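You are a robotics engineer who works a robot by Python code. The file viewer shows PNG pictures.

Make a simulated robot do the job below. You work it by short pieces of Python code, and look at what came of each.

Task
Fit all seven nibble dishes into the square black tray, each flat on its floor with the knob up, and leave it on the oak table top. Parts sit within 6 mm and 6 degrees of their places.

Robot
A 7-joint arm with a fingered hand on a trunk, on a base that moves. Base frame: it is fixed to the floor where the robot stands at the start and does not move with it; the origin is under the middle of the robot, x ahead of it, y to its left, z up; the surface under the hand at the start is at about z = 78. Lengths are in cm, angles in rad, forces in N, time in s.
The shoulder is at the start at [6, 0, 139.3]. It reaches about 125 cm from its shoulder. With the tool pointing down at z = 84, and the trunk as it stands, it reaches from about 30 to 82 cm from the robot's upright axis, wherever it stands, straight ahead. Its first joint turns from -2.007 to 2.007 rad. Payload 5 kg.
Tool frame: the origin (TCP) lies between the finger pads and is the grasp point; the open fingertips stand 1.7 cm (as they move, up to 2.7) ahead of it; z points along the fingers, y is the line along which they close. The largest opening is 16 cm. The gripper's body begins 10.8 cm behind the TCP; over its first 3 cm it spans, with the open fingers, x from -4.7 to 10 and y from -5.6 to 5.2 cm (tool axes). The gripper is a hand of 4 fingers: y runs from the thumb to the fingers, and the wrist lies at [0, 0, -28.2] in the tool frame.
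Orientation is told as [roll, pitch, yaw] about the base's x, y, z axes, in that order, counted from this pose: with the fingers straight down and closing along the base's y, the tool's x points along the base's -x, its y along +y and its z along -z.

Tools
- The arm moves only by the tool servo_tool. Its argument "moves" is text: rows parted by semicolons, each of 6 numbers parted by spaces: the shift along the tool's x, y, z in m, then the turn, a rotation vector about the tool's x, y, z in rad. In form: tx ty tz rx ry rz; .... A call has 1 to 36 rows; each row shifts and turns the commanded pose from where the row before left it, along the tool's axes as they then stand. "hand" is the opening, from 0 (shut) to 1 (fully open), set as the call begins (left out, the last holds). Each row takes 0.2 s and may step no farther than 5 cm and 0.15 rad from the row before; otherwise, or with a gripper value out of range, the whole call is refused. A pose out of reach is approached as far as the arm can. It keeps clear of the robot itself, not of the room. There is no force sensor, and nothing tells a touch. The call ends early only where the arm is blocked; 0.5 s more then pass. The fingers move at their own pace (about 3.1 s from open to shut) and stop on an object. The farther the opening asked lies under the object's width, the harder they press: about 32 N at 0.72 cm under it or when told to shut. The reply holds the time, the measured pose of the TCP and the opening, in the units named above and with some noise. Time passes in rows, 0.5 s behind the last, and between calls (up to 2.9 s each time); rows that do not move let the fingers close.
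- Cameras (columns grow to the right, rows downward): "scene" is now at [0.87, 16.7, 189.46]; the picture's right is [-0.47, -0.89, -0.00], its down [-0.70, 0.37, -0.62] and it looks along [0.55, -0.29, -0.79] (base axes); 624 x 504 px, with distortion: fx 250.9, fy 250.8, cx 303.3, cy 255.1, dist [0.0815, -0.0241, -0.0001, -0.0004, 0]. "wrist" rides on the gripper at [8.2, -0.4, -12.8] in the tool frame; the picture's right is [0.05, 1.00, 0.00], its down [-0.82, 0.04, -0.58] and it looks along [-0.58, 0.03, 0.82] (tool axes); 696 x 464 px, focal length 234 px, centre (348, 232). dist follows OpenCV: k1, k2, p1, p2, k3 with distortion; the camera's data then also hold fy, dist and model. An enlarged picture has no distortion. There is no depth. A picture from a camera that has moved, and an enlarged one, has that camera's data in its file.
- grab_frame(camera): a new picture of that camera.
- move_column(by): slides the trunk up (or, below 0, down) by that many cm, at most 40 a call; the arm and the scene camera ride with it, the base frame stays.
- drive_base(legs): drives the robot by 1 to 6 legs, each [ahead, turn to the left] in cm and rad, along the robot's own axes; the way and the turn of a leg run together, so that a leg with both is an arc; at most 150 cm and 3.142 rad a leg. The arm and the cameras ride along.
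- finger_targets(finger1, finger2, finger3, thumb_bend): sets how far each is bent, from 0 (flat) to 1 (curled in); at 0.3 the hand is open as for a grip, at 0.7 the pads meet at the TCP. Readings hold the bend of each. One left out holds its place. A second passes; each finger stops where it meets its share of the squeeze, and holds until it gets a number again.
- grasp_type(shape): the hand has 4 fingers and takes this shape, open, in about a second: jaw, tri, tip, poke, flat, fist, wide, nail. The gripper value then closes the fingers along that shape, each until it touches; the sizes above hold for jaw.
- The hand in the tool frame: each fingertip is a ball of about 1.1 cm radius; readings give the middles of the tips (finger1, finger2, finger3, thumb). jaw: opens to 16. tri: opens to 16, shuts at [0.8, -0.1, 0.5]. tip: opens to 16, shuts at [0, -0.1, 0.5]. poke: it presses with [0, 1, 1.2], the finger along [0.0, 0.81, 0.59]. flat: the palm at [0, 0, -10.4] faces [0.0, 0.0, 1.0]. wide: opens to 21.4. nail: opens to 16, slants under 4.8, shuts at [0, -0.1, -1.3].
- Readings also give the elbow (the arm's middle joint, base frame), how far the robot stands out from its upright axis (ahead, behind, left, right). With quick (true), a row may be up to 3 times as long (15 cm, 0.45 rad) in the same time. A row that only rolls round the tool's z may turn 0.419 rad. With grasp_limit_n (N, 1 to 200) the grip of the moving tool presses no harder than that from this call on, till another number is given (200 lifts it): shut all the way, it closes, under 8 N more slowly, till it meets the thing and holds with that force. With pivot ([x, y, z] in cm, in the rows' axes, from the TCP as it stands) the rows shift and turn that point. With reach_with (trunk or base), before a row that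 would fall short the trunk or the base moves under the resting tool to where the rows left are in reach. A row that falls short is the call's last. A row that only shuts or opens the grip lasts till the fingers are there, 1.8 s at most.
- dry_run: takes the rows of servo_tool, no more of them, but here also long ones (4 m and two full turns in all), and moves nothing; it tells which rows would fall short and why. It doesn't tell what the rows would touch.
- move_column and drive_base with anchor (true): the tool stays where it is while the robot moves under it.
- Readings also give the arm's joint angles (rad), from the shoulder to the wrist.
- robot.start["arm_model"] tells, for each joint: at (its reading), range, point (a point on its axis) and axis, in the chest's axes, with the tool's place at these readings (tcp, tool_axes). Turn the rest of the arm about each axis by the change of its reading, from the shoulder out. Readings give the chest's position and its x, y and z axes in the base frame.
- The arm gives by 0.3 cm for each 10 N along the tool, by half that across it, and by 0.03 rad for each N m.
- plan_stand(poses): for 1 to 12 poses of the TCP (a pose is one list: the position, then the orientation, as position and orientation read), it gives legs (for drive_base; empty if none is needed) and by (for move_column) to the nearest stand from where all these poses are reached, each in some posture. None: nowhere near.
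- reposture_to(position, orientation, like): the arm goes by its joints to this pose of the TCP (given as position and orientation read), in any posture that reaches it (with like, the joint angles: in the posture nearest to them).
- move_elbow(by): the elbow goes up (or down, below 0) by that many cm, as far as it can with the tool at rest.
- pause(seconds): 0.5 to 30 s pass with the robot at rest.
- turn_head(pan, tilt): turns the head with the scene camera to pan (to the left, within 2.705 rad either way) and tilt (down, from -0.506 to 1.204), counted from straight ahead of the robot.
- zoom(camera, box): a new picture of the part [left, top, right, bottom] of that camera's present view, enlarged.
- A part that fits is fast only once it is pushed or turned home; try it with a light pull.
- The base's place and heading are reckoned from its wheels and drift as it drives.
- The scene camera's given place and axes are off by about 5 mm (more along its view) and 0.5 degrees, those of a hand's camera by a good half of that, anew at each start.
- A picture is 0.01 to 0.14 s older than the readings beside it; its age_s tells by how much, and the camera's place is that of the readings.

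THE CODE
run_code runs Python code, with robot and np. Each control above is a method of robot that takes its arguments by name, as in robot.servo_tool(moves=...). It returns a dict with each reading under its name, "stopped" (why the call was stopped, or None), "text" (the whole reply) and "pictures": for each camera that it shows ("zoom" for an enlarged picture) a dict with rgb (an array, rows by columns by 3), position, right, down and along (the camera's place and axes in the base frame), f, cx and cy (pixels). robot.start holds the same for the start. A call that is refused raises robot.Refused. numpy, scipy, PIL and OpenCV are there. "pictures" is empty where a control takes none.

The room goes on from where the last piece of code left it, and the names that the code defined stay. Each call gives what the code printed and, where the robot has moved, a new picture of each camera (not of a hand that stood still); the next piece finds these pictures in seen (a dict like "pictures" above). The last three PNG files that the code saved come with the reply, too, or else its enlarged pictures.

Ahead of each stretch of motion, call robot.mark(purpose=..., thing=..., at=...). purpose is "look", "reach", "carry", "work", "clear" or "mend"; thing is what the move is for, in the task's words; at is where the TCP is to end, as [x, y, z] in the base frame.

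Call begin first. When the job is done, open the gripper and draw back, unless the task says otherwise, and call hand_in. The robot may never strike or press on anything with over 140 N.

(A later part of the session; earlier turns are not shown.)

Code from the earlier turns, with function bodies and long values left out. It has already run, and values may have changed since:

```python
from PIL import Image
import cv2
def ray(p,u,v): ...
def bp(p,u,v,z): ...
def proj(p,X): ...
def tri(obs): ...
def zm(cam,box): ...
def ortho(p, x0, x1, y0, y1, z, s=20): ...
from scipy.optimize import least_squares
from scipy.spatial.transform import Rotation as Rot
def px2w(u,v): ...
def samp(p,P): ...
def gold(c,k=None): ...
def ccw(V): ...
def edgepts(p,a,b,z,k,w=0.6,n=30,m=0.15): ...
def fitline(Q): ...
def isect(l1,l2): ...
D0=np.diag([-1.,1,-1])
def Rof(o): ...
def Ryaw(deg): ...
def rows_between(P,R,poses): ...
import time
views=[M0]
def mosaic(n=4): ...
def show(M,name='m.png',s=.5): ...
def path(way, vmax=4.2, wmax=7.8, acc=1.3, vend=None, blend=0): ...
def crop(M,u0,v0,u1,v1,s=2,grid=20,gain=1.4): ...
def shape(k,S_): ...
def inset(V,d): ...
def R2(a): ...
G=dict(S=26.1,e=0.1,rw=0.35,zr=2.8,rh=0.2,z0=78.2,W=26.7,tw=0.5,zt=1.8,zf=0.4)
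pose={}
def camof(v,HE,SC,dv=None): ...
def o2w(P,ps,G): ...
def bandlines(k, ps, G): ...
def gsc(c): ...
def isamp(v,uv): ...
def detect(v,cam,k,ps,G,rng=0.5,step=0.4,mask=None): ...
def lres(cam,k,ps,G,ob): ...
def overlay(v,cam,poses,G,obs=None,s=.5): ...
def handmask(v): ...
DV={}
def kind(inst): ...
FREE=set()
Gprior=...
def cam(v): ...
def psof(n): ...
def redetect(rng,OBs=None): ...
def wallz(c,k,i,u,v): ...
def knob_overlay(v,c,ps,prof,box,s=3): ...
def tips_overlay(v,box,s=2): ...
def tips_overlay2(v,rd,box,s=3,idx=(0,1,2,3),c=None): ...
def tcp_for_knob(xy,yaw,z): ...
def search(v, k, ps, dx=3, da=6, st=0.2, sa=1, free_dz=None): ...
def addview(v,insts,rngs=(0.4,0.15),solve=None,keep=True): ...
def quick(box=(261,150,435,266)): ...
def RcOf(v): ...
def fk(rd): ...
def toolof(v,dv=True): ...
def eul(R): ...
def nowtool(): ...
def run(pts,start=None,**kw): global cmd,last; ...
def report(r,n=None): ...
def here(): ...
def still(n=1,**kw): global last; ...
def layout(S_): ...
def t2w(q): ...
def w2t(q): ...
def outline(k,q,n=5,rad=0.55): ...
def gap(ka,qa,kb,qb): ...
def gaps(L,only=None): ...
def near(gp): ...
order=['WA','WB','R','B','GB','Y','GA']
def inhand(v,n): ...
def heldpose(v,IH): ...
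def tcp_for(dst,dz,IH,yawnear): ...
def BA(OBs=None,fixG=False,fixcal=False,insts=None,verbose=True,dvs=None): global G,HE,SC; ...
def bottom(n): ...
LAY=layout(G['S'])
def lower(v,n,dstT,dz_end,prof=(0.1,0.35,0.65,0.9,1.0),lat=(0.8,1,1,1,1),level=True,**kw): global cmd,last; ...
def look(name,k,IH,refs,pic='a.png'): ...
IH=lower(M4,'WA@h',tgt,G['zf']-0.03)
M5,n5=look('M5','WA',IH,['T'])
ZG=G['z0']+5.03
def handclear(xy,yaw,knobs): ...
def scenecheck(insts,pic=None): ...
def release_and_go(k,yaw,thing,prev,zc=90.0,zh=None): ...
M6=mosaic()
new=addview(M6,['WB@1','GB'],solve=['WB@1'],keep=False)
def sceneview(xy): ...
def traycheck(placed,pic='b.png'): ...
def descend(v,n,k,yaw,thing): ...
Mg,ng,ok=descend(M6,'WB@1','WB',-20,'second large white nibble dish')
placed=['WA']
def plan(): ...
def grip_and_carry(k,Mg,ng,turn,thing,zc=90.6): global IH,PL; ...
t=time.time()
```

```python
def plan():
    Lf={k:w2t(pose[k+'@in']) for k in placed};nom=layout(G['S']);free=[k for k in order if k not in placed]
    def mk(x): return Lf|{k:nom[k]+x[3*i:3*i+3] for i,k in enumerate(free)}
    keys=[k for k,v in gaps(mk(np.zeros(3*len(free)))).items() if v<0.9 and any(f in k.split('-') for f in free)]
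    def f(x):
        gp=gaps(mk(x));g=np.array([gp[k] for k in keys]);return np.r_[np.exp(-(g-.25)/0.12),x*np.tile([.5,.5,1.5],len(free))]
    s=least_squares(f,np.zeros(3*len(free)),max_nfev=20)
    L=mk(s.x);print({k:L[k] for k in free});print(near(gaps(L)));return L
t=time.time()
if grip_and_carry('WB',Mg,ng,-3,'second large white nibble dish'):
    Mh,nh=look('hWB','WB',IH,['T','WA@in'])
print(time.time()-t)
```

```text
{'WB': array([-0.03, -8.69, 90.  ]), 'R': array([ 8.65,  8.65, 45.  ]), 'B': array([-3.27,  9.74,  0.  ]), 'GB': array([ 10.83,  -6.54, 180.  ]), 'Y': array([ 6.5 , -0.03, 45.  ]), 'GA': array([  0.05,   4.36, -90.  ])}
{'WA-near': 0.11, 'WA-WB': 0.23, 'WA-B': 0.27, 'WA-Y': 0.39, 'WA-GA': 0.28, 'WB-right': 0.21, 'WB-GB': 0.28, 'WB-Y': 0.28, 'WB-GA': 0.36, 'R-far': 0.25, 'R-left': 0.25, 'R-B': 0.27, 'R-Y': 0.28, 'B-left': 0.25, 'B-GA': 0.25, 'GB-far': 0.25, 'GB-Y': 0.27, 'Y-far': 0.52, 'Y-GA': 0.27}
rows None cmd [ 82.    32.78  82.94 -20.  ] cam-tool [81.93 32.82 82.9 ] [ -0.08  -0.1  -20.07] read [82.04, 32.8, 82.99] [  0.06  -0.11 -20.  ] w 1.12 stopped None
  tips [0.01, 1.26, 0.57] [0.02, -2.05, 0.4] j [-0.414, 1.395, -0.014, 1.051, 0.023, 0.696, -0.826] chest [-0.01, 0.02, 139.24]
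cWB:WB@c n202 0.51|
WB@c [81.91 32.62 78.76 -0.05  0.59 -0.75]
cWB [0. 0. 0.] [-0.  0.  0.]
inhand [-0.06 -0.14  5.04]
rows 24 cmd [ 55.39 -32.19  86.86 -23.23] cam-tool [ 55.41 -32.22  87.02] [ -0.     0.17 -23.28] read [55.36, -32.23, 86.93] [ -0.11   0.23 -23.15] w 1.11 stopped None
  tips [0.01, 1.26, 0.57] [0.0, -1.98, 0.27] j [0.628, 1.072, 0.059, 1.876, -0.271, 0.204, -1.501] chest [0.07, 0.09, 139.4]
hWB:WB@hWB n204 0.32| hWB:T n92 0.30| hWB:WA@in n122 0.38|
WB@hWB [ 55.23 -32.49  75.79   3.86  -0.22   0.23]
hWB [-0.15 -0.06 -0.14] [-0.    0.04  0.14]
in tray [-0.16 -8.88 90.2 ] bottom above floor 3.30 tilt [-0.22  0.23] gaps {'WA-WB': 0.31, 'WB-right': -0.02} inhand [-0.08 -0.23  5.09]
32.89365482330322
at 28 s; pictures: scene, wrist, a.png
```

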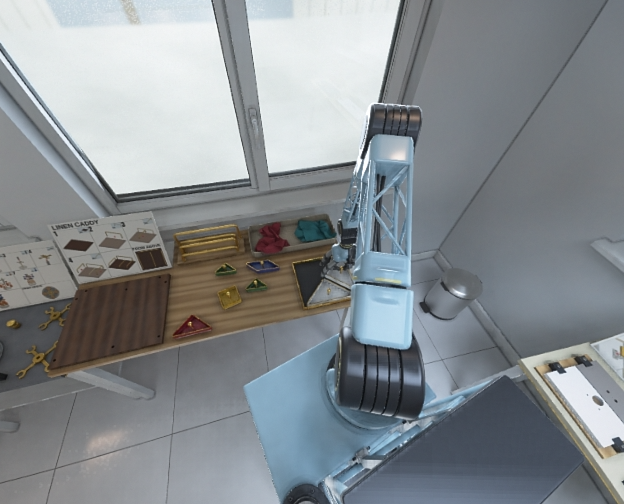

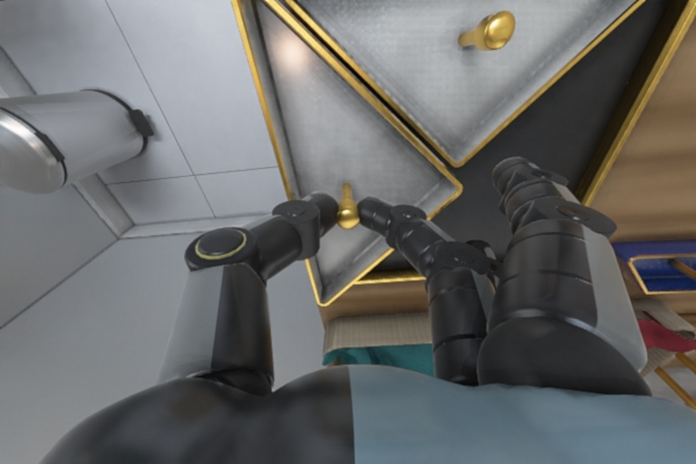

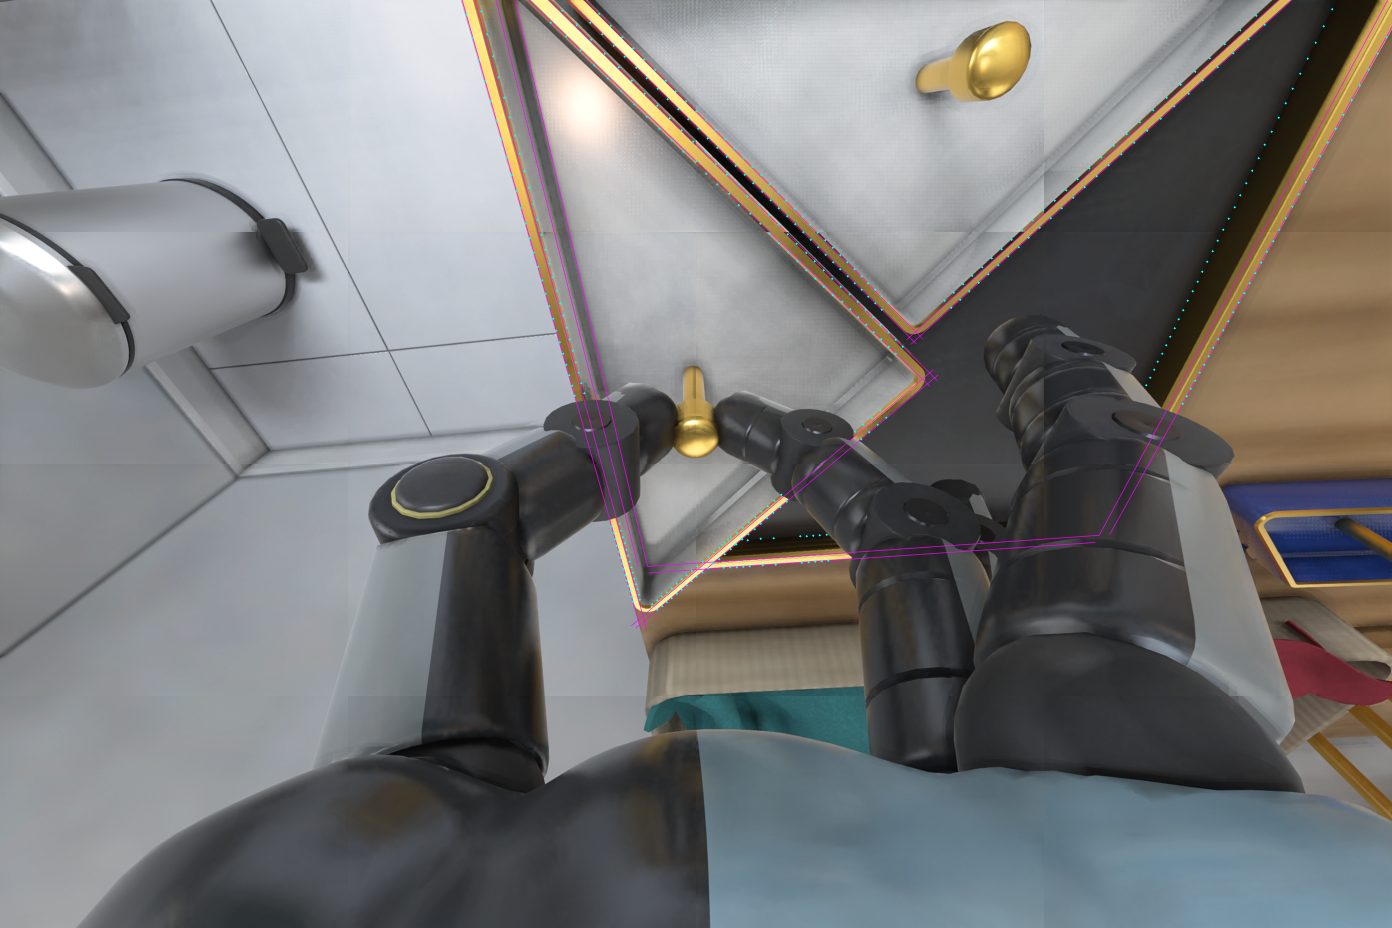

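```python
robot.mark(purpose='carry',thing='second large white nibble dish',at=tcp_for(t2w(PL['WB']),G['zf'],IH,-23)[:3].tolist())
IH=lower(Mh,nh,PL['WB']+[0.04,0,0],G['zt']+0.25,prof=(0.15,0.6,1),lat=(0.9,1,1))
Mh2,nh2=look('h2WB','WB',IH,['T','WA@in'])
```

```text
shift [ 0.21  0.14 -1.51] turn [ 0.22 -0.23 -0.2 ]
rows 3 cmd [ 55.45 -32.14  85.36 -23.33] cam-tool [ 55.55 -31.97  85.31] [  0.39   0.26 -23.67] read [55.45, -31.99, 85.41] [  0.52   0.17 -23.55] w 1.11 stopped None
  tips [0.01, 1.26, 0.57] [0.0, -1.98, 0.27] j [0.632, 1.103, 0.066, 1.857, -0.269, 0.194, -1.496] chest [0.05, 0.09, 139.41]
h2WB:WB@h2WB n202 0.26| h2WB:T n72 0.42| h2WB:WA@in n118 0.44|
WB@h2WB [ 55.52 -32.25  75.1    2.31  -0.62   1.01]
h2WB [-0.1  -0.11 -0.02] [ 0.07 -0.07  0.04]
in tray [ 0.03 -8.61 89.51] bottom above floor 1.75 tilt [-0.62  1.01] gaps {'WA-WB': 0.12, 'WB-right': 0.2} inhand [-0.11 -0.24  5.07]
at 29 s; pictures: scene, wrist, a.png
```

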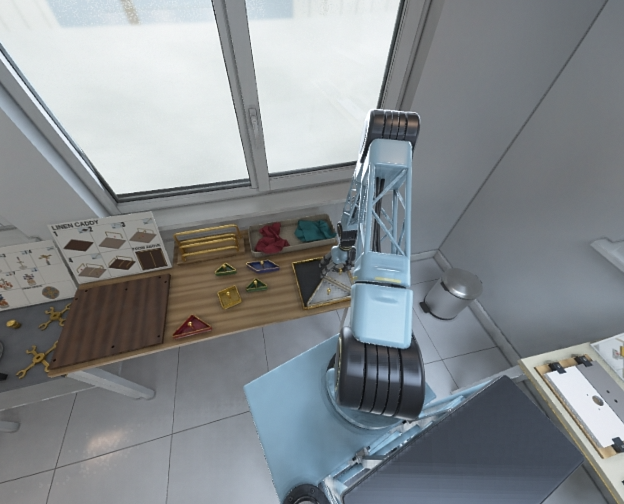

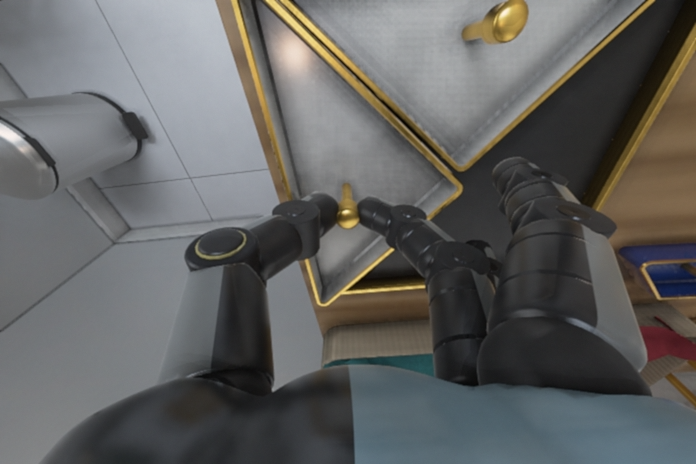

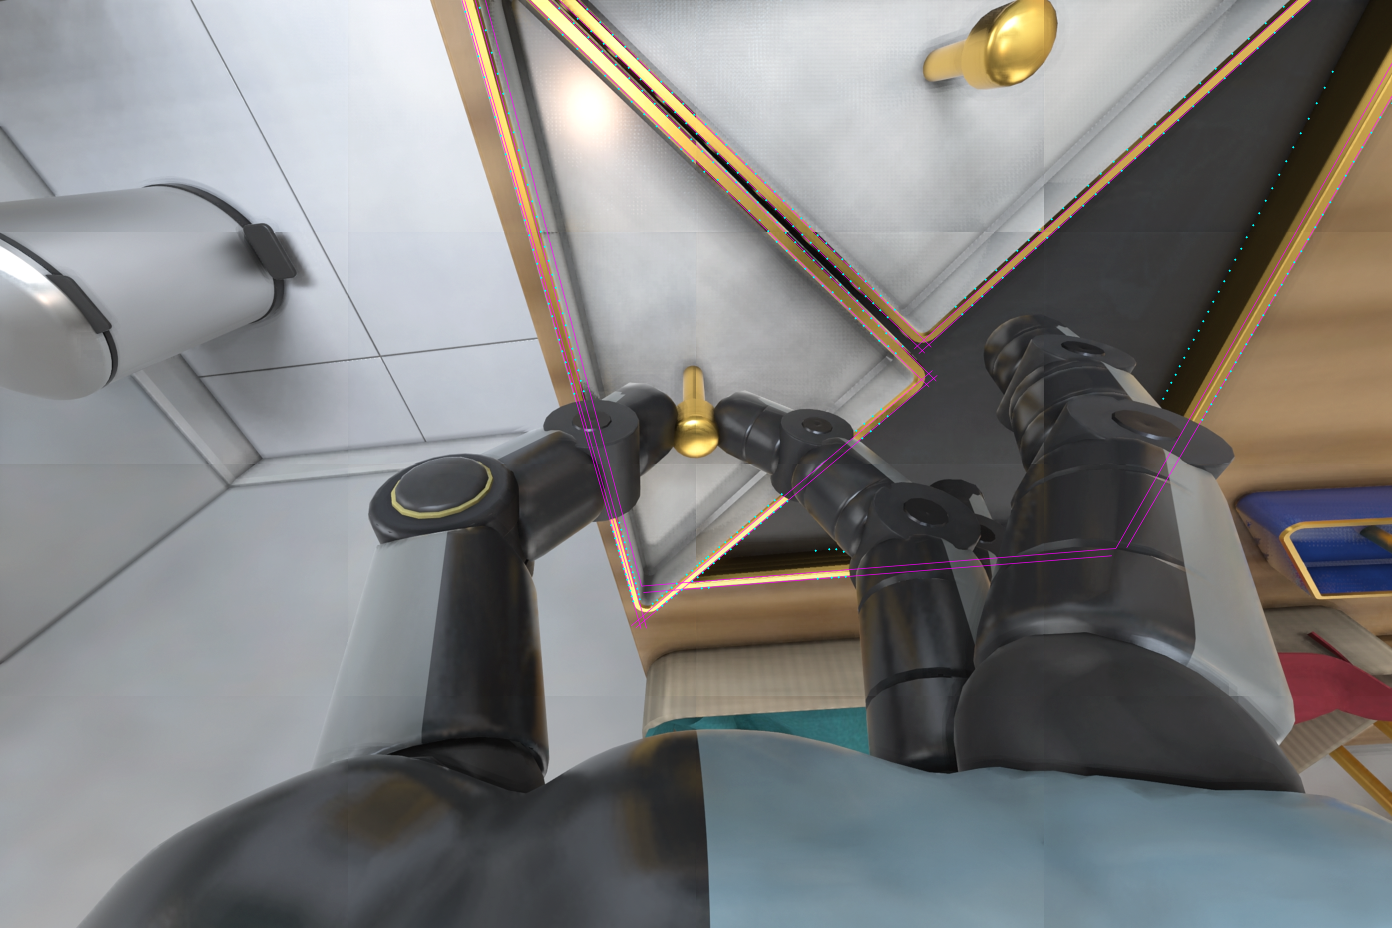

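```python
a=cv2.cvtColor(Mh['rgb'],cv2.COLOR_RGB2GRAY);b=cv2.cvtColor(Mh2['rgb'],cv2.COLOR_RGB2GRAY)
im=np.dstack([a,b,b])[0:1260,880:1920]
Image.fromarray(im).save('a.png')
for M,n in((Mh,nh),(Mh2,nh2)):
    I=inhand(M,n);print(I['p'],np.degrees(Rot.from_matrix(D0@I['R']).as_euler('zxy')))
    ob=M['obs'][0][2];r=lres(cam(M),'WB',pose[n],G,ob)
    for e in range(3):
        for c in range(4):
            m=(ob[:,0]==e)&(ob[:,1]==c)
            if m.sum():print(e,c,np.round(r[m][::2],1))
```

```text
[-0.08 -0.23  5.09] [98.92 -0.28 -0.08]
0 1 [ 0.5  0.5  0.5  0.3  0.2  0.3 -0.1 -0.2 -0.5 -0.5 -0.6 -0.6 -0.6  0.   0.1  0.2  0.3  0.4  0.3  0.2]
0 2 [-0.1  0.1  0.   0.  -0.1 -0.1 -0.1 -0.2 -0.2 -0.2 -0.4 -0.2 -0.  -0.3 -0.   0.   0.   0.1  0.2  0. ]
1 1 [-0.1  0.3  0.1 -0.  -0.4  1.2  1.3  1.1  0.7  0.8  0.2  0.1 -0.2 -0.8]
1 2 [-0.6 -0.3 -0.2 -0.4 -0.5 -0.2 -0.1 -0.2 -0.1  0.1  0.  -0.   0.1 -0.1]
2 0 [-0.5  0.7  0.7  0.9 -1.1 -1.3 -0.8 -0.8  1.8 -2.9 -1.1  2.5  0.1  0.4  1.1  1.5  2.9]
2 3 [-0.2  0.1  0.2  0.6 -3.5 -3.6 -3.6 -3.7 -0.9 -3.8 -3.5  0.4 -3.4 -3.4 -2.9 -2.6  0.1]
[-0.11 -0.24  5.07] [98.72 -1.46  0.45]
0 1 [ 0.1  0.1  0.1 -0.  -0.2 -0.  -0.1 -0.5 -0.5 -0.6 -0.6 -0.8 -0.6  0.1  0.2  0.1  0.2  0.   0.2  0.1]
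0 2 [ 0.6  0.6  0.2 -0.   0.1  0.   0.1 -0.  -0.1 -0.1  0.  -0.1  0.1  0.3  0.3  0.   0.1  0.1  0.2  0. ]
1 1 [-0.3 -0.2 -0.   0.9  1.2  1.3  1.   0.8  0.2  0.1  0.3  0.1 -0.5 -0.8]
1 2 [-0.6 -0.5 -0.4 -0.2 -0.3 -0.2 -0.3 -0.1 -0.2 -0.1 -0.1  0.3 -0.1 -0.2]
2 0 [ 2.4 -2.  -2.2  2.9  2.2  0.  -0.1 -0.3  4.1  4.2  4.  -1.1  0.  -0.1  0.5  0.6  1. ]
2 3 [ 1.5 -3.3 -3.3  1.9  2.2 -2.5 -3.  -2.9  3.7  3.8  3.7 -3.8 -3.6 -3.8 -3.3 -3.2 -3.3]
at 29 s; pictures: a.png
```

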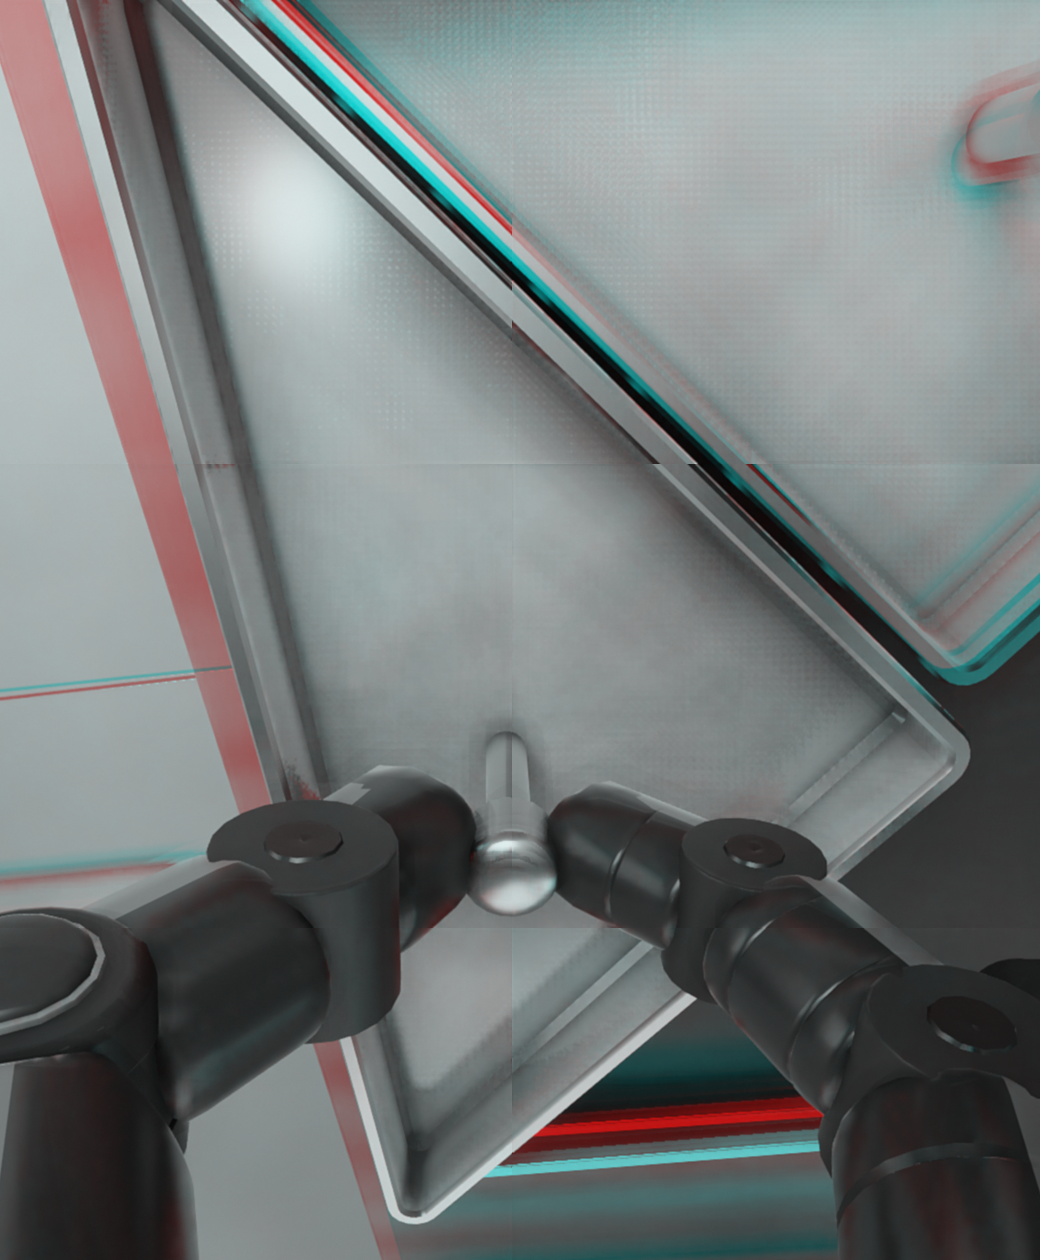

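```python
ov=overlay(Mh2,cam(Mh2),{},G,[o[2] for o in Mh2['obs']],s=1)
Image.fromarray(np.hstack([crop(Mh2,1250,150,1650,550,2,gain=1),cv2.resize(ov[150:550,1250:1650],None,fx=2,fy=2)])).save('a.png')
col=Mh2['rgb'][300,1340:1480:3].astype(float);print(np.c_[np.arange(1340,1480,3),col,gsc(col)])
```

```text
[[1340.    110.    108.    108.      0.05]
 [1343.    107.    105.    106.      0.05]
 [1346.    108.    107.    108.      0.04]
 [1349.     91.     91.     91.      0.04]
 [1352.     78.     77.     75.      0.04]
 [1355.     85.     82.     80.      0.05]
 [1358.     91.     89.     86.      0.05]
 [1361.     97.     88.     73.      0.11]
 [1364.    166.    141.     99.      0.21]
 [1367.    168.    139.     83.      0.26]
 [1370.    166.    134.     70.      0.29]
 [1373.    209.    174.     93.      0.3 ]
 [1376.    211.    174.     89.      0.31]
 [1379.    209.    173.     87.      0.31]
 [1382.    207.    172.     87.      0.31]
 [1385.    205.    169.     86.      0.31]
 [1388.    202.    167.     83.      0.31]
 [1391.    204.    169.     85.      0.31]
 [1394.    200.    163.     83.      0.31]
 [1397.    200.    166.     84.      0.31]
 [1400.    184.    152.     81.      0.29]
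 [1403.    157.    132.     74.      0.26]
 [1406.    170.    146.     94.      0.23]
 [1409.    179.    163.    134.      0.16]
 [1412.    106.    103.     99.      0.06]
 [1415.      4.      4.      5.     -0.01]
 [1418.      9.      8.      7.      0.03]
 [1421.     31.     24.     12.      0.16]
 [1424.    110.     94.     67.      0.17]
 [1427.     99.     82.     48.      0.22]
 [1430.     95.     74.     30.      0.29]
 [1433.    185.    151.     82.      0.29]
 [1436.    198.    162.     83.      0.31]
 [1439.    196.    161.     81.      0.31]
 [1442.    197.    162.     82.      0.31]
 [1445.    199.    165.     83.      0.31]
 [1448.    201.    167.     85.      0.31]
 [1451.    202.    167.     86.      0.31]
 [1454.    198.    166.     83.      0.31]
 [1457.    191.    159.     87.      0.29]
 [1460.    169.    141.     83.      0.26]
 [1463.    164.    142.     97.      0.21]
 [1466.    155.    147.    133.      0.11]
 [1469.    147.    150.    150.      0.05]
 [1472.    143.    146.    149.      0.05]
 [1475.    143.    144.    147.      0.05]
 [1478.    143.    145.    149.      0.05]]
at 29 s; pictures: a.png
```

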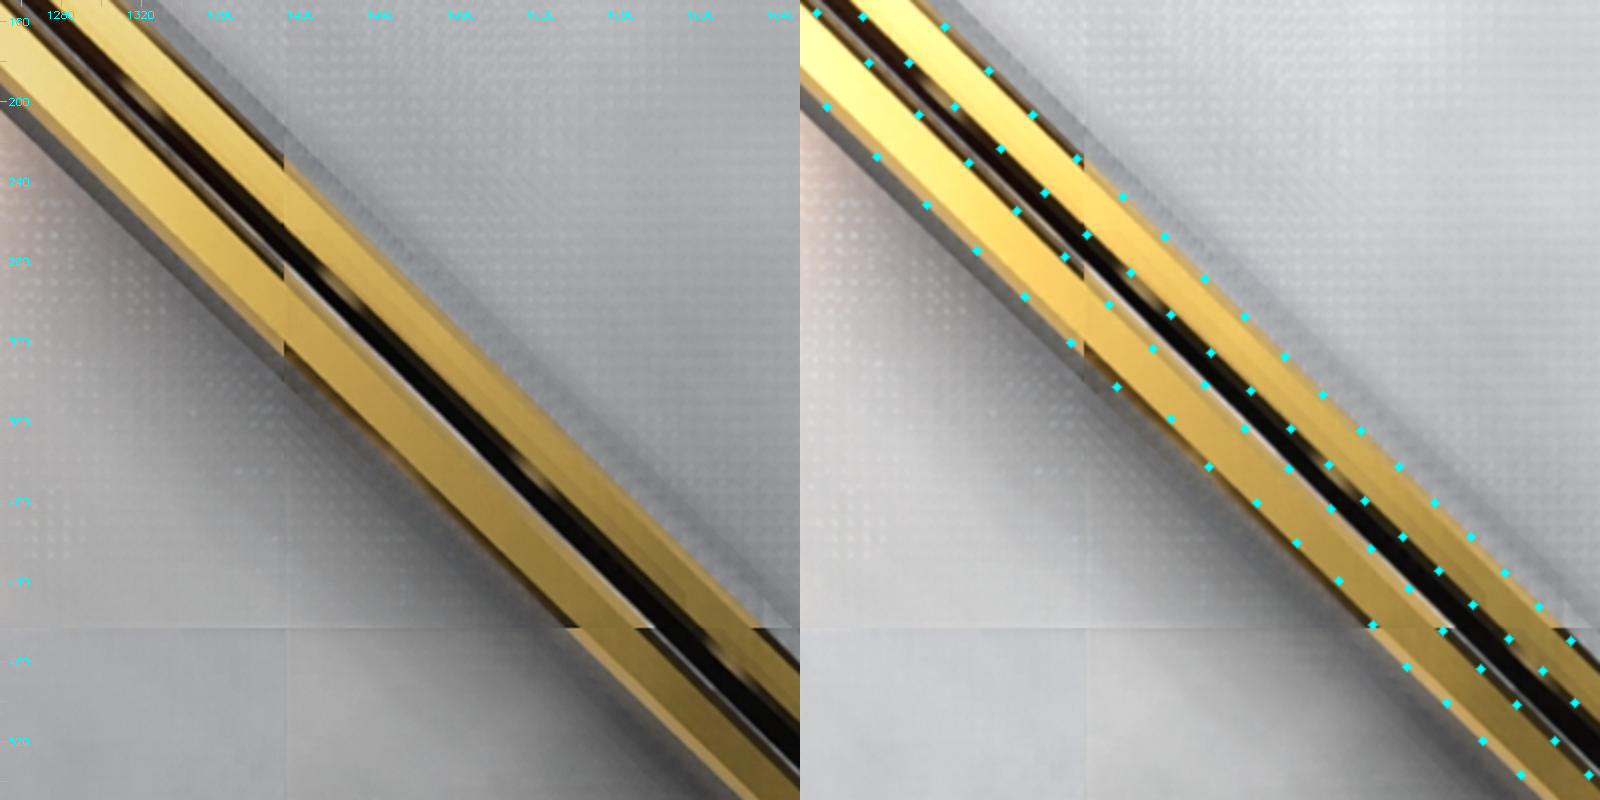

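```python
IHa=inhand(Mh,nh);pose[nh2]=heldpose(Mh2,IHa);print(pose[nh2],w2t(bottom(nh2)),near(gaps({'WA':w2t(pose['WA@in']),'WB':w2t(bottom(nh2))},'WB')))
def refit_held(M,n,ob,pred,st=0.3):
    c=cam(M);k=kind(n)
    def f(x):
        r=lres(c,k,x,G,ob)/0.9;r=np.sign(r)*np.sqrt(np.log1p(r*r))*0.3
        return np.r_[r,(x[4:]-pred[4:])/st,(x[3]-pred[3])/0.15,(x[:3]-pred[:3])/[.5,.5,3]]
    pose[n]=least_squares(f,pred.copy()).x
def look(name,k,IH,refs,pic='a.png',st=0.3):
    M=mosaic();M['name']=name;views.append(M);n=k+'@'+name
    pose[n]=heldpose(M,IH);FREE.add(n)
    new=addview(M,refs,keep=False) if refs else []
    pred=heldpose(M,IH);pose[n]=pred.copy()
    for rg in(0.3,0.15):
        ob=detect(M,cam(M),k,pose[n],G,rg);refit_held(M,n,ob,pred,st)
    r=lres(cam(M),k,pose[n],G,ob);print('held n',[int((ob[:,0]==e).sum()) for e in range(len(shape(k,26)))],'res',[round(float(np.median(abs(r[ob[:,0]==e]))),2) for e in np.unique(ob[:,0])],'vs pred',pose[n]-pred)
    new.append([M,n,ob]);M['obs']=new
    if pic: Image.fromarray(overlay(M,cam(M),{kind(j):psof(j) for j in refs+[n]},G,[o[2] for o in new])).save(pic)
    L={j:w2t(pose[j+'@in']) for j in placed};L[k]=w2t(bottom(n))
    print('in tray',L[k],'bottom above floor %.2f'%(o2w(np.zeros((1,3)),pose[n],G)[0,2]-G['z0']-G['zf']),'tilt',pose[n][4:],'gaps',near(gaps(L,k)),'inhand',inhand(M,n)['p'])
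    return M,n
IH=lower(Mh2,nh2,PL['WB']+[0,0.01,0],G['zf']-0.1,prof=(0.12,0.45,0.85,1),lat=(0.9,1,1,1),level=False)
Mf,nf=look('fWB','WB',IH,['T','WA@in'])
```

```text
[ 55.45 -32.27  75.3    2.29   0.24   0.05] [ 0.   -8.59 89.7 ] {'WA-WB': 0.13, 'WB-right': 0.25}
shift [-0.06 -0.08 -1.83] turn [0.  0.  0.3]
rows 4 cmd [ 55.41 -32.14  83.47 -23.33] cam-tool [ 55.41 -32.17  83.77] [  0.48   0.15 -23.2 ] read [55.49, -32.16, 83.66] [  0.46   0.34 -23.2 ] w 1.11 stopped None
  tips [0.01, 1.26, 0.57] [0.0, -1.98, 0.27] j [0.634, 1.136, 0.063, 1.836, -0.278, 0.182, -1.499] chest [0.07, 0.09, 139.41]
fWB:T n52 0.50| fWB:WA@in n114 0.46|
fWB [-0.02 -0.03 -0.15] [-0.02  0.06  0.01]
held n [74, 56, 68] res [0.24, 0.26, 1.28] vs pred [ 0.    0.02 -0.06 -0.01  0.06  0.11]
in tray [-0.06 -8.74 90.08] bottom above floor 0.04 tilt [0.25 0.15] gaps {'WA-WB': 0.26, 'WB-right': 0.15} inhand [-0.07 -0.22  5.1 ]
at 31 s; pictures: scene, wrist, a.png
```

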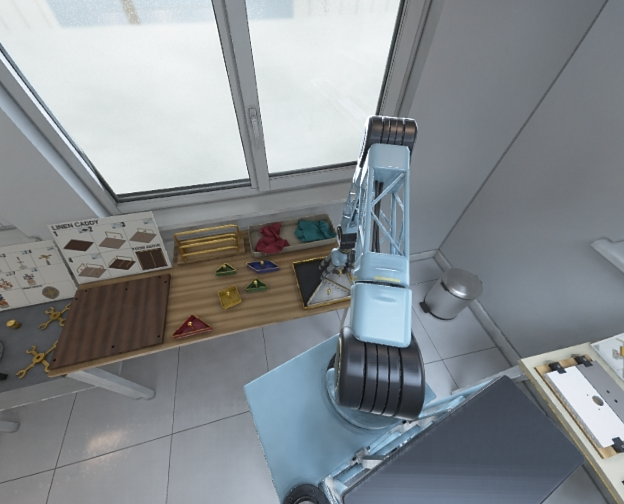

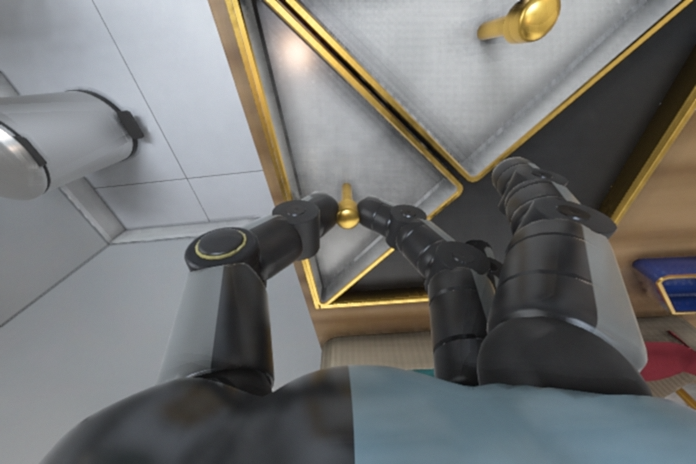

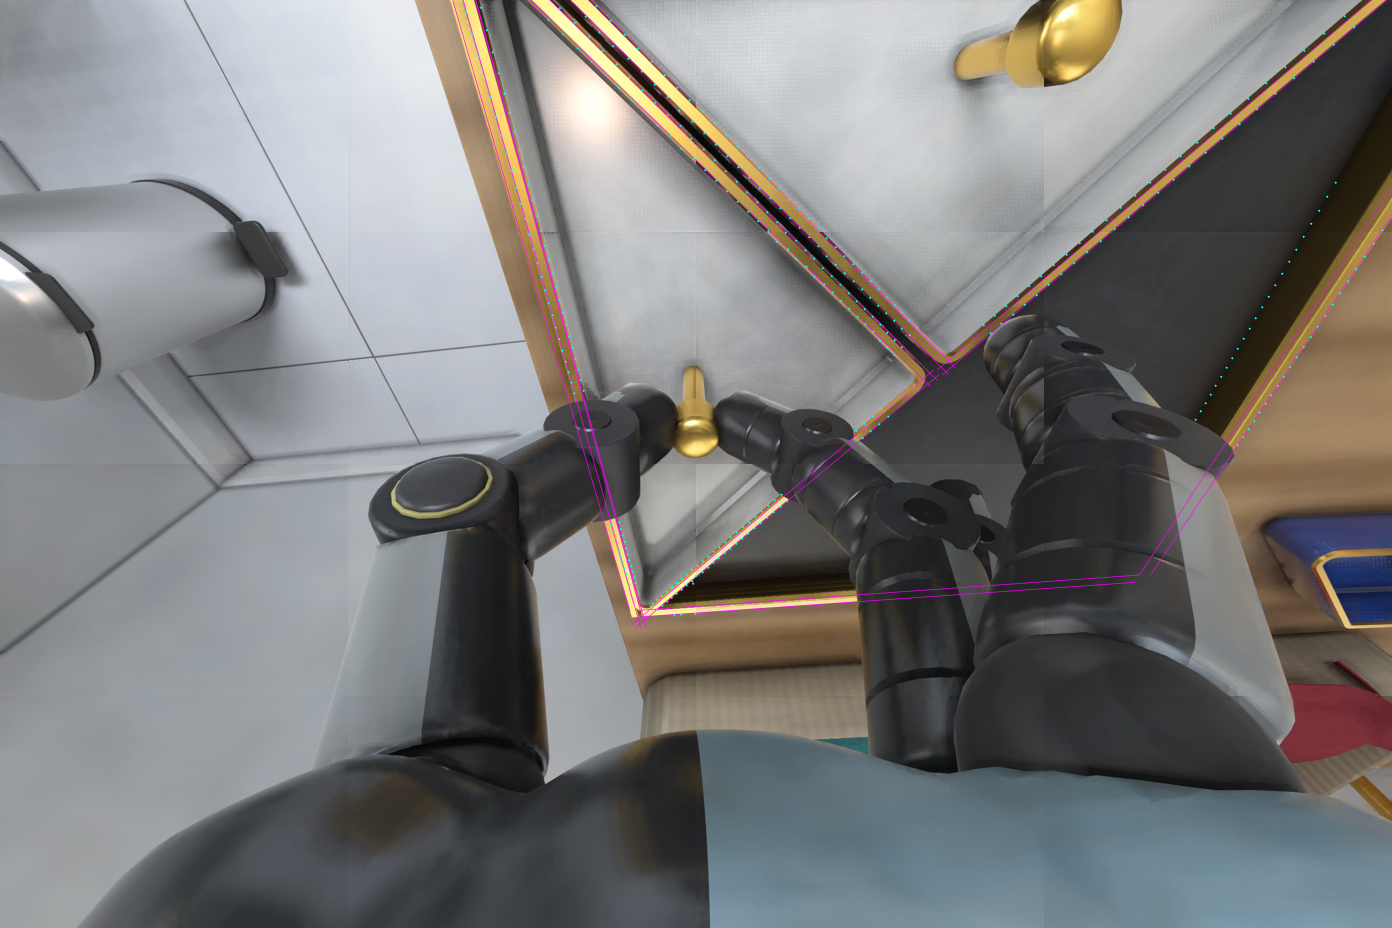

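```python
def setplaced(k,n):
    pose[k+'@in']=np.r_[bottom(n),0,0,0];placed.append(k)
def hoverlook(k,refs=()):
    M=mosaic();M['name']='o'+k;n=k+'@1';pose[n]=pose[k].copy()
    new=addview(M,[n]+list(refs),solve=[n],keep=False);print('moved by',pose[n][:3]-pose[k][:3])
    Image.fromarray(overlay(M,cam(M),{j:pose[j] for j in order if j not in placed},G,[o[2] for o in new])).save('c.png')
    ok=len(new[0][2])>40 and np.linalg.norm(pose[n][:2]-pose[k][:2])<0.45 and np.median(abs(lres(cam(M),k,pose[n],G,new[0][2])))<1.3
    return M,n,ok
setplaced('WB',nf);scenecheck(['R'])
r=release_and_go('R',-20,'red nibble dish','second large white nibble dish')
Mo,no,ok=hoverlook('R');traycheck(['WA@in','WB@in'])
if ok: Mg,ng,ok=descend(Mo,no,'R',-20,'red nibble dish')
print(ok)
```

```text
R 170 median px res 0.19772979983393804
rows None cmd [ 55.41 -32.14  83.47 -23.33] cam-tool [ 55.41 -32.18  83.76] [  0.46   0.12 -23.21] read [55.49, -32.17, 83.64] [  0.46   0.34 -23.2 ] w 3.13 stopped None
  tips [0.01, 2.63, 0.74] [-0.01, -2.85, 0.33] j [0.634, 1.136, 0.063, 1.836, -0.278, 0.182, -1.499] chest [0.05, 0.09, 139.4]
rows 22 cmd [ 63.55  40.3   86.54 -20.  ] cam-tool [63.67 40.33 86.13] [ -0.2   -0.04 -19.94] read [63.78, 40.32, 86.17] [ -0.23  -0.06 -20.  ] w 3.44 stopped None
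  tips [0.03, 2.88, 0.6] [-0.01, -3.0, 0.46] j [-0.675, 1.173, -0.091, 1.548, 0.194, 0.431, -0.759] chest [0.01, -0.02, 139.26]
oR:R@1 n144 0.47|
R@1 [ 63.47  40.3  -13.78   0.     0.     0.  ]
oR [0.   0.   0.06] [-0.01 -0.02  0.  ]
moved by [-0.04  0.09  0.14]
T n 358 scene minus model [-0.02 -0.03 -0.14] res 0.48
WA@in n 166 scene minus model [0.01 0.04 0.01] res 0.11
WB@in n 186 scene minus model [ 0.04  0.13 -0.02] res 0.15
rows 4 cmd [ 63.51  40.39  82.94 -20.  ] cam-tool [63.39 40.39 82.93] [ -0.3   -0.03 -19.95] read [63.43, 40.31, 82.91] [ -0.23   0.06 -20.  ] w 3.44 stopped None
  tips [0.03, 2.88, 0.6] [-0.01, -3.0, 0.46] j [-0.67, 1.23, -0.082, 1.515, 0.19, 0.407, -0.754] chest [0.02, -0.01, 139.26]
gR:R@pre n136 0.47|
R@pre [ 63.39  40.34 -13.79   0.     0.     0.  ]
gR [ 0.    0.   -0.04] [0.   0.01 0.  ]
knob in tool [-0.01 -0.04  0.38]
True
at 38 s; pictures: scene, wrist, c.png, b.png, a.png
```

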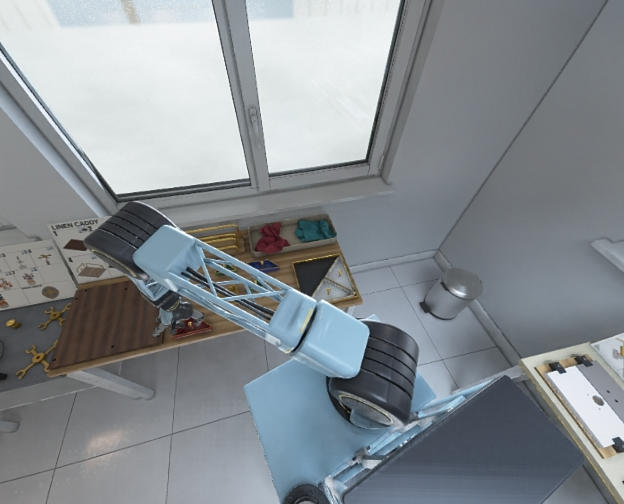

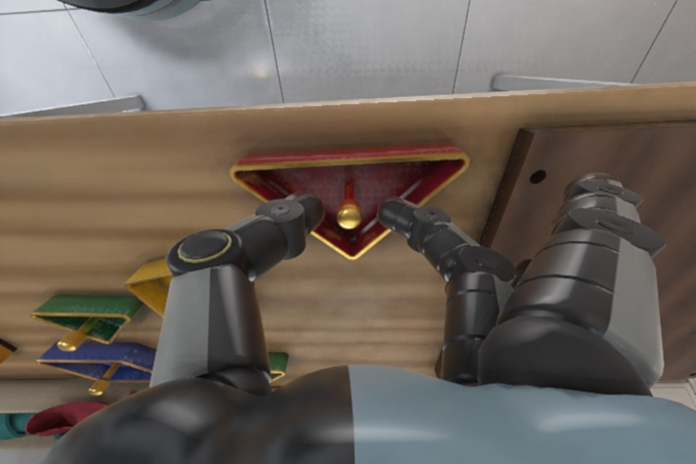

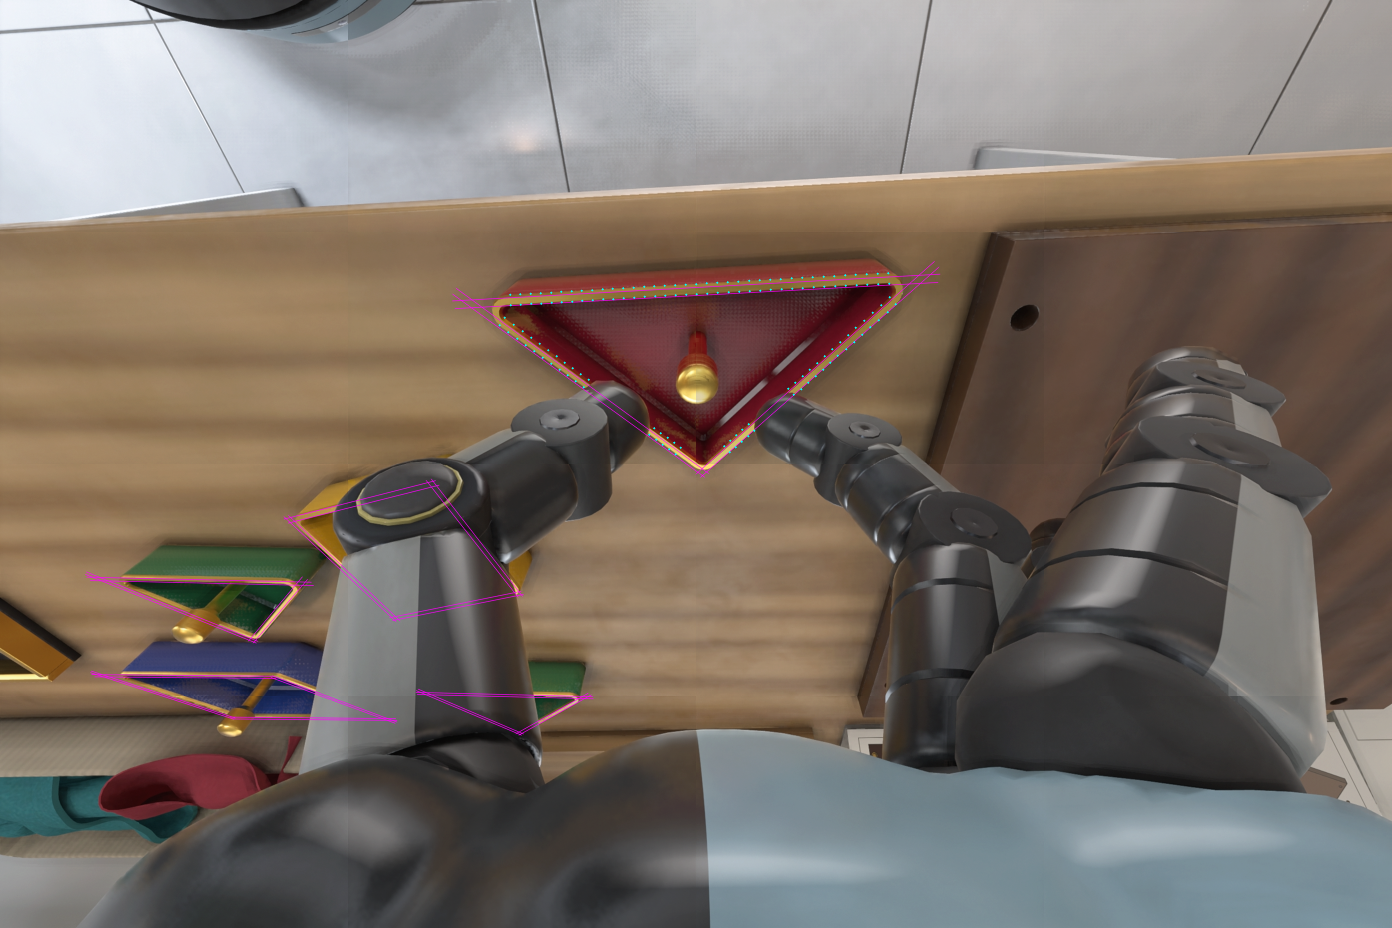

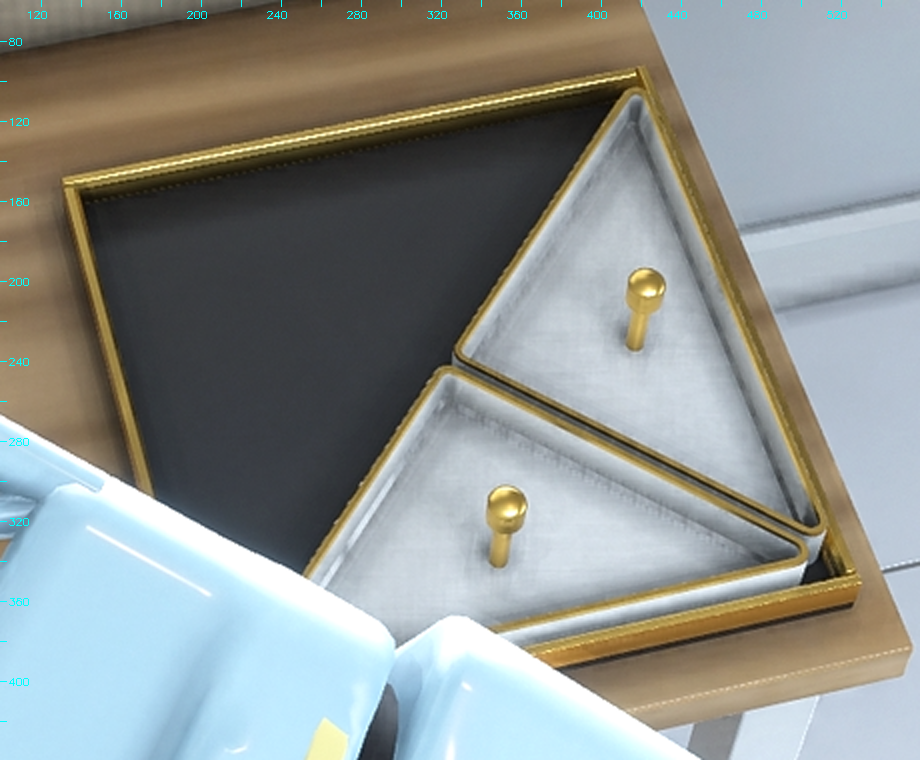

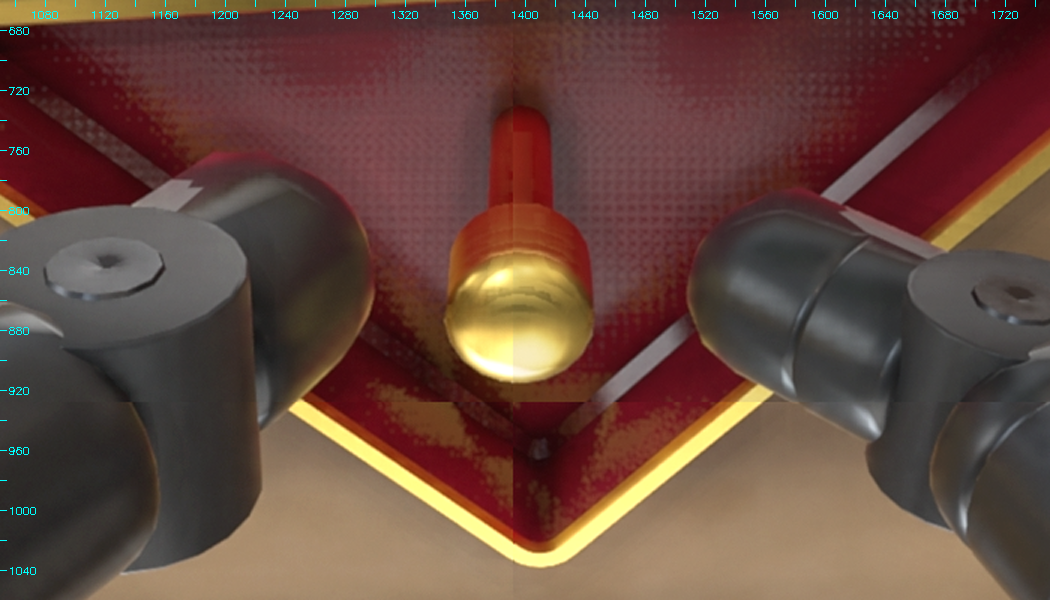

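```python
def camof(v,HE,SC,dv=None):
    Rc=RcOf(v)
    d=SC if (v.get('scene') or v.get('sc2')) else HE
    o=np.array(v['position'])+Rc@d[:3]; Rc=Rc@Rot.from_rotvec(d[3:]).as_matrix()
    if dv is not None: o=o+dv[:3]; Rc=Rot.from_rotvec(dv[3:]).as_matrix()@Rc
    return dict(position=o,right=Rc[:,0],down=Rc[:,1],along=Rc[:,2],f=v['f'],cx=v['cx'],cy=v['cy'])
TOB=[o for o in Mh['obs'][1:]+Mf['obs'][:2]]
def trayscene(pic='b.png'):
    Z=sceneview(pose['T']);del Z['scene'];Z['sc2']=True;Z['name']='sc';views.append(Z)
    ins=[k+'@in' for k in placed];old={n:pose[n].copy() for n in ins}
    new=[[Z,n,None] for n in ['T']+ins]
    for rg in(0.25,0.12):
        redetect(rg,new);BA(TOB+new,fixG=True,fixcal=True,insts=ins,verbose=False)
    TOB.extend(new)
    print('scene dv',DV[id(Z)][:3],np.degrees(DV[id(Z)][3:]))
    for o in new: print(o[1],len(o[2]),'res %.2f'%np.median(abs(lres(cam(Z),kind(o[1]),psof(o[1]),G,o[2]))) if len(o[2]) else '', (w2t(pose[o[1]]),pose[o[1]][:3]-old[o[1]][:3]) if o[1]!='T' else '')
    if pic: Image.fromarray(crop(Z,100,60,560,440,2,gain=1.1)).save(pic)
trayscene(None)
if grip_and_carry('R',Mg,ng,45,'red nibble dish'):
    Mh,nh=look('hR','R',IH,['T','WA@in','WB@in'],st=0.6)
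```

```text
scene dv [ 0.11 -0.09 -0.12] [-0.01  0.03  0.08]
T 378 res 0.32 
WA@in 176 res 0.08 (array([-8.68,  0.09,  0.44]), array([0.04, 0.04, 0.01]))
WB@in 184 res 0.17 (array([-0.03, -8.56, 90.12]), array([0.08, 0.17, 0.04]))
{'R': array([ 8.68,  8.68, 45.  ]), 'B': array([-3.23,  9.76,  0.  ]), 'GB': array([ 10.85,  -6.44, 180.  ]), 'Y': array([ 6.52,  0.03, 45.  ]), 'GA': array([  0.08,   4.39, -90.  ])}
{'WA-near': 0.14, 'WA-WB': 0.18, 'WA-B': 0.26, 'WA-Y': 0.39, 'WA-GA': 0.27, 'WB-right': 0.32, 'WB-GB': 0.25, 'WB-Y': 0.24, 'WB-GA': 0.33, 'R-far': 0.23, 'R-left': 0.23, 'R-B': 0.26, 'R-Y': 0.24, 'B-left': 0.23, 'B-GA': 0.23, 'GB-far': 0.23, 'GB-Y': 0.25, 'Y-far': 0.5, 'Y-GA': 0.25}
rows None cmd [ 63.51  40.39  82.94 -20.  ] cam-tool [63.37 40.37 82.91] [ -0.24  -0.03 -19.96] read [63.42, 40.3, 82.88] [ -0.23   0.06 -20.  ] w 1.14 stopped None
  tips [0.0, 1.45, 0.56] [-0.02, -1.76, 0.42] j [-0.67, 1.23, -0.082, 1.517, 0.192, 0.405, -0.756] chest [0.02, -0.01, 139.25]
cR:R@c n130 0.40|
R@c [ 63.39  40.35 -13.46   0.08   0.06   0.29]
cR [ 0. -0.  0.] [-0. -0.  0.]
inhand [-0.01  0.    4.92]
rows 22 cmd [ 68.14 -17.69  86.74  24.09] cam-tool [ 67.9  -17.8   86.42] [ 0.29 -0.07 23.68] read [68.0, -17.7, 86.44] [ 0.11  0.   23.72] w 1.13 stopped None
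  tips [0.0, 1.45, 0.56] [-0.02, -1.76, 0.42] j [0.4, 1.124, 0.154, 1.723, -0.426, 0.33, -1.911] chest [0.02, -0.06, 139.29]
hR:T n122 0.23|
hR [0.09 0.01 0.  ] [ 0.   -0.08  0.02]
held n [74, 28, 30] res [0.24, 0.53, 0.16] vs pred [ 0.08 -0.07  0.96 -0.03 -0.19  0.02]
in tray [ 8.67  8.52 45.57] bottom above floor 3.02 tilt [0.15 0.37] gaps {'R-far': 0.17, 'R-left': 0.35} inhand [-0.05 -0.11  4.94]
at 45 s; pictures: scene, wrist, a.png
```

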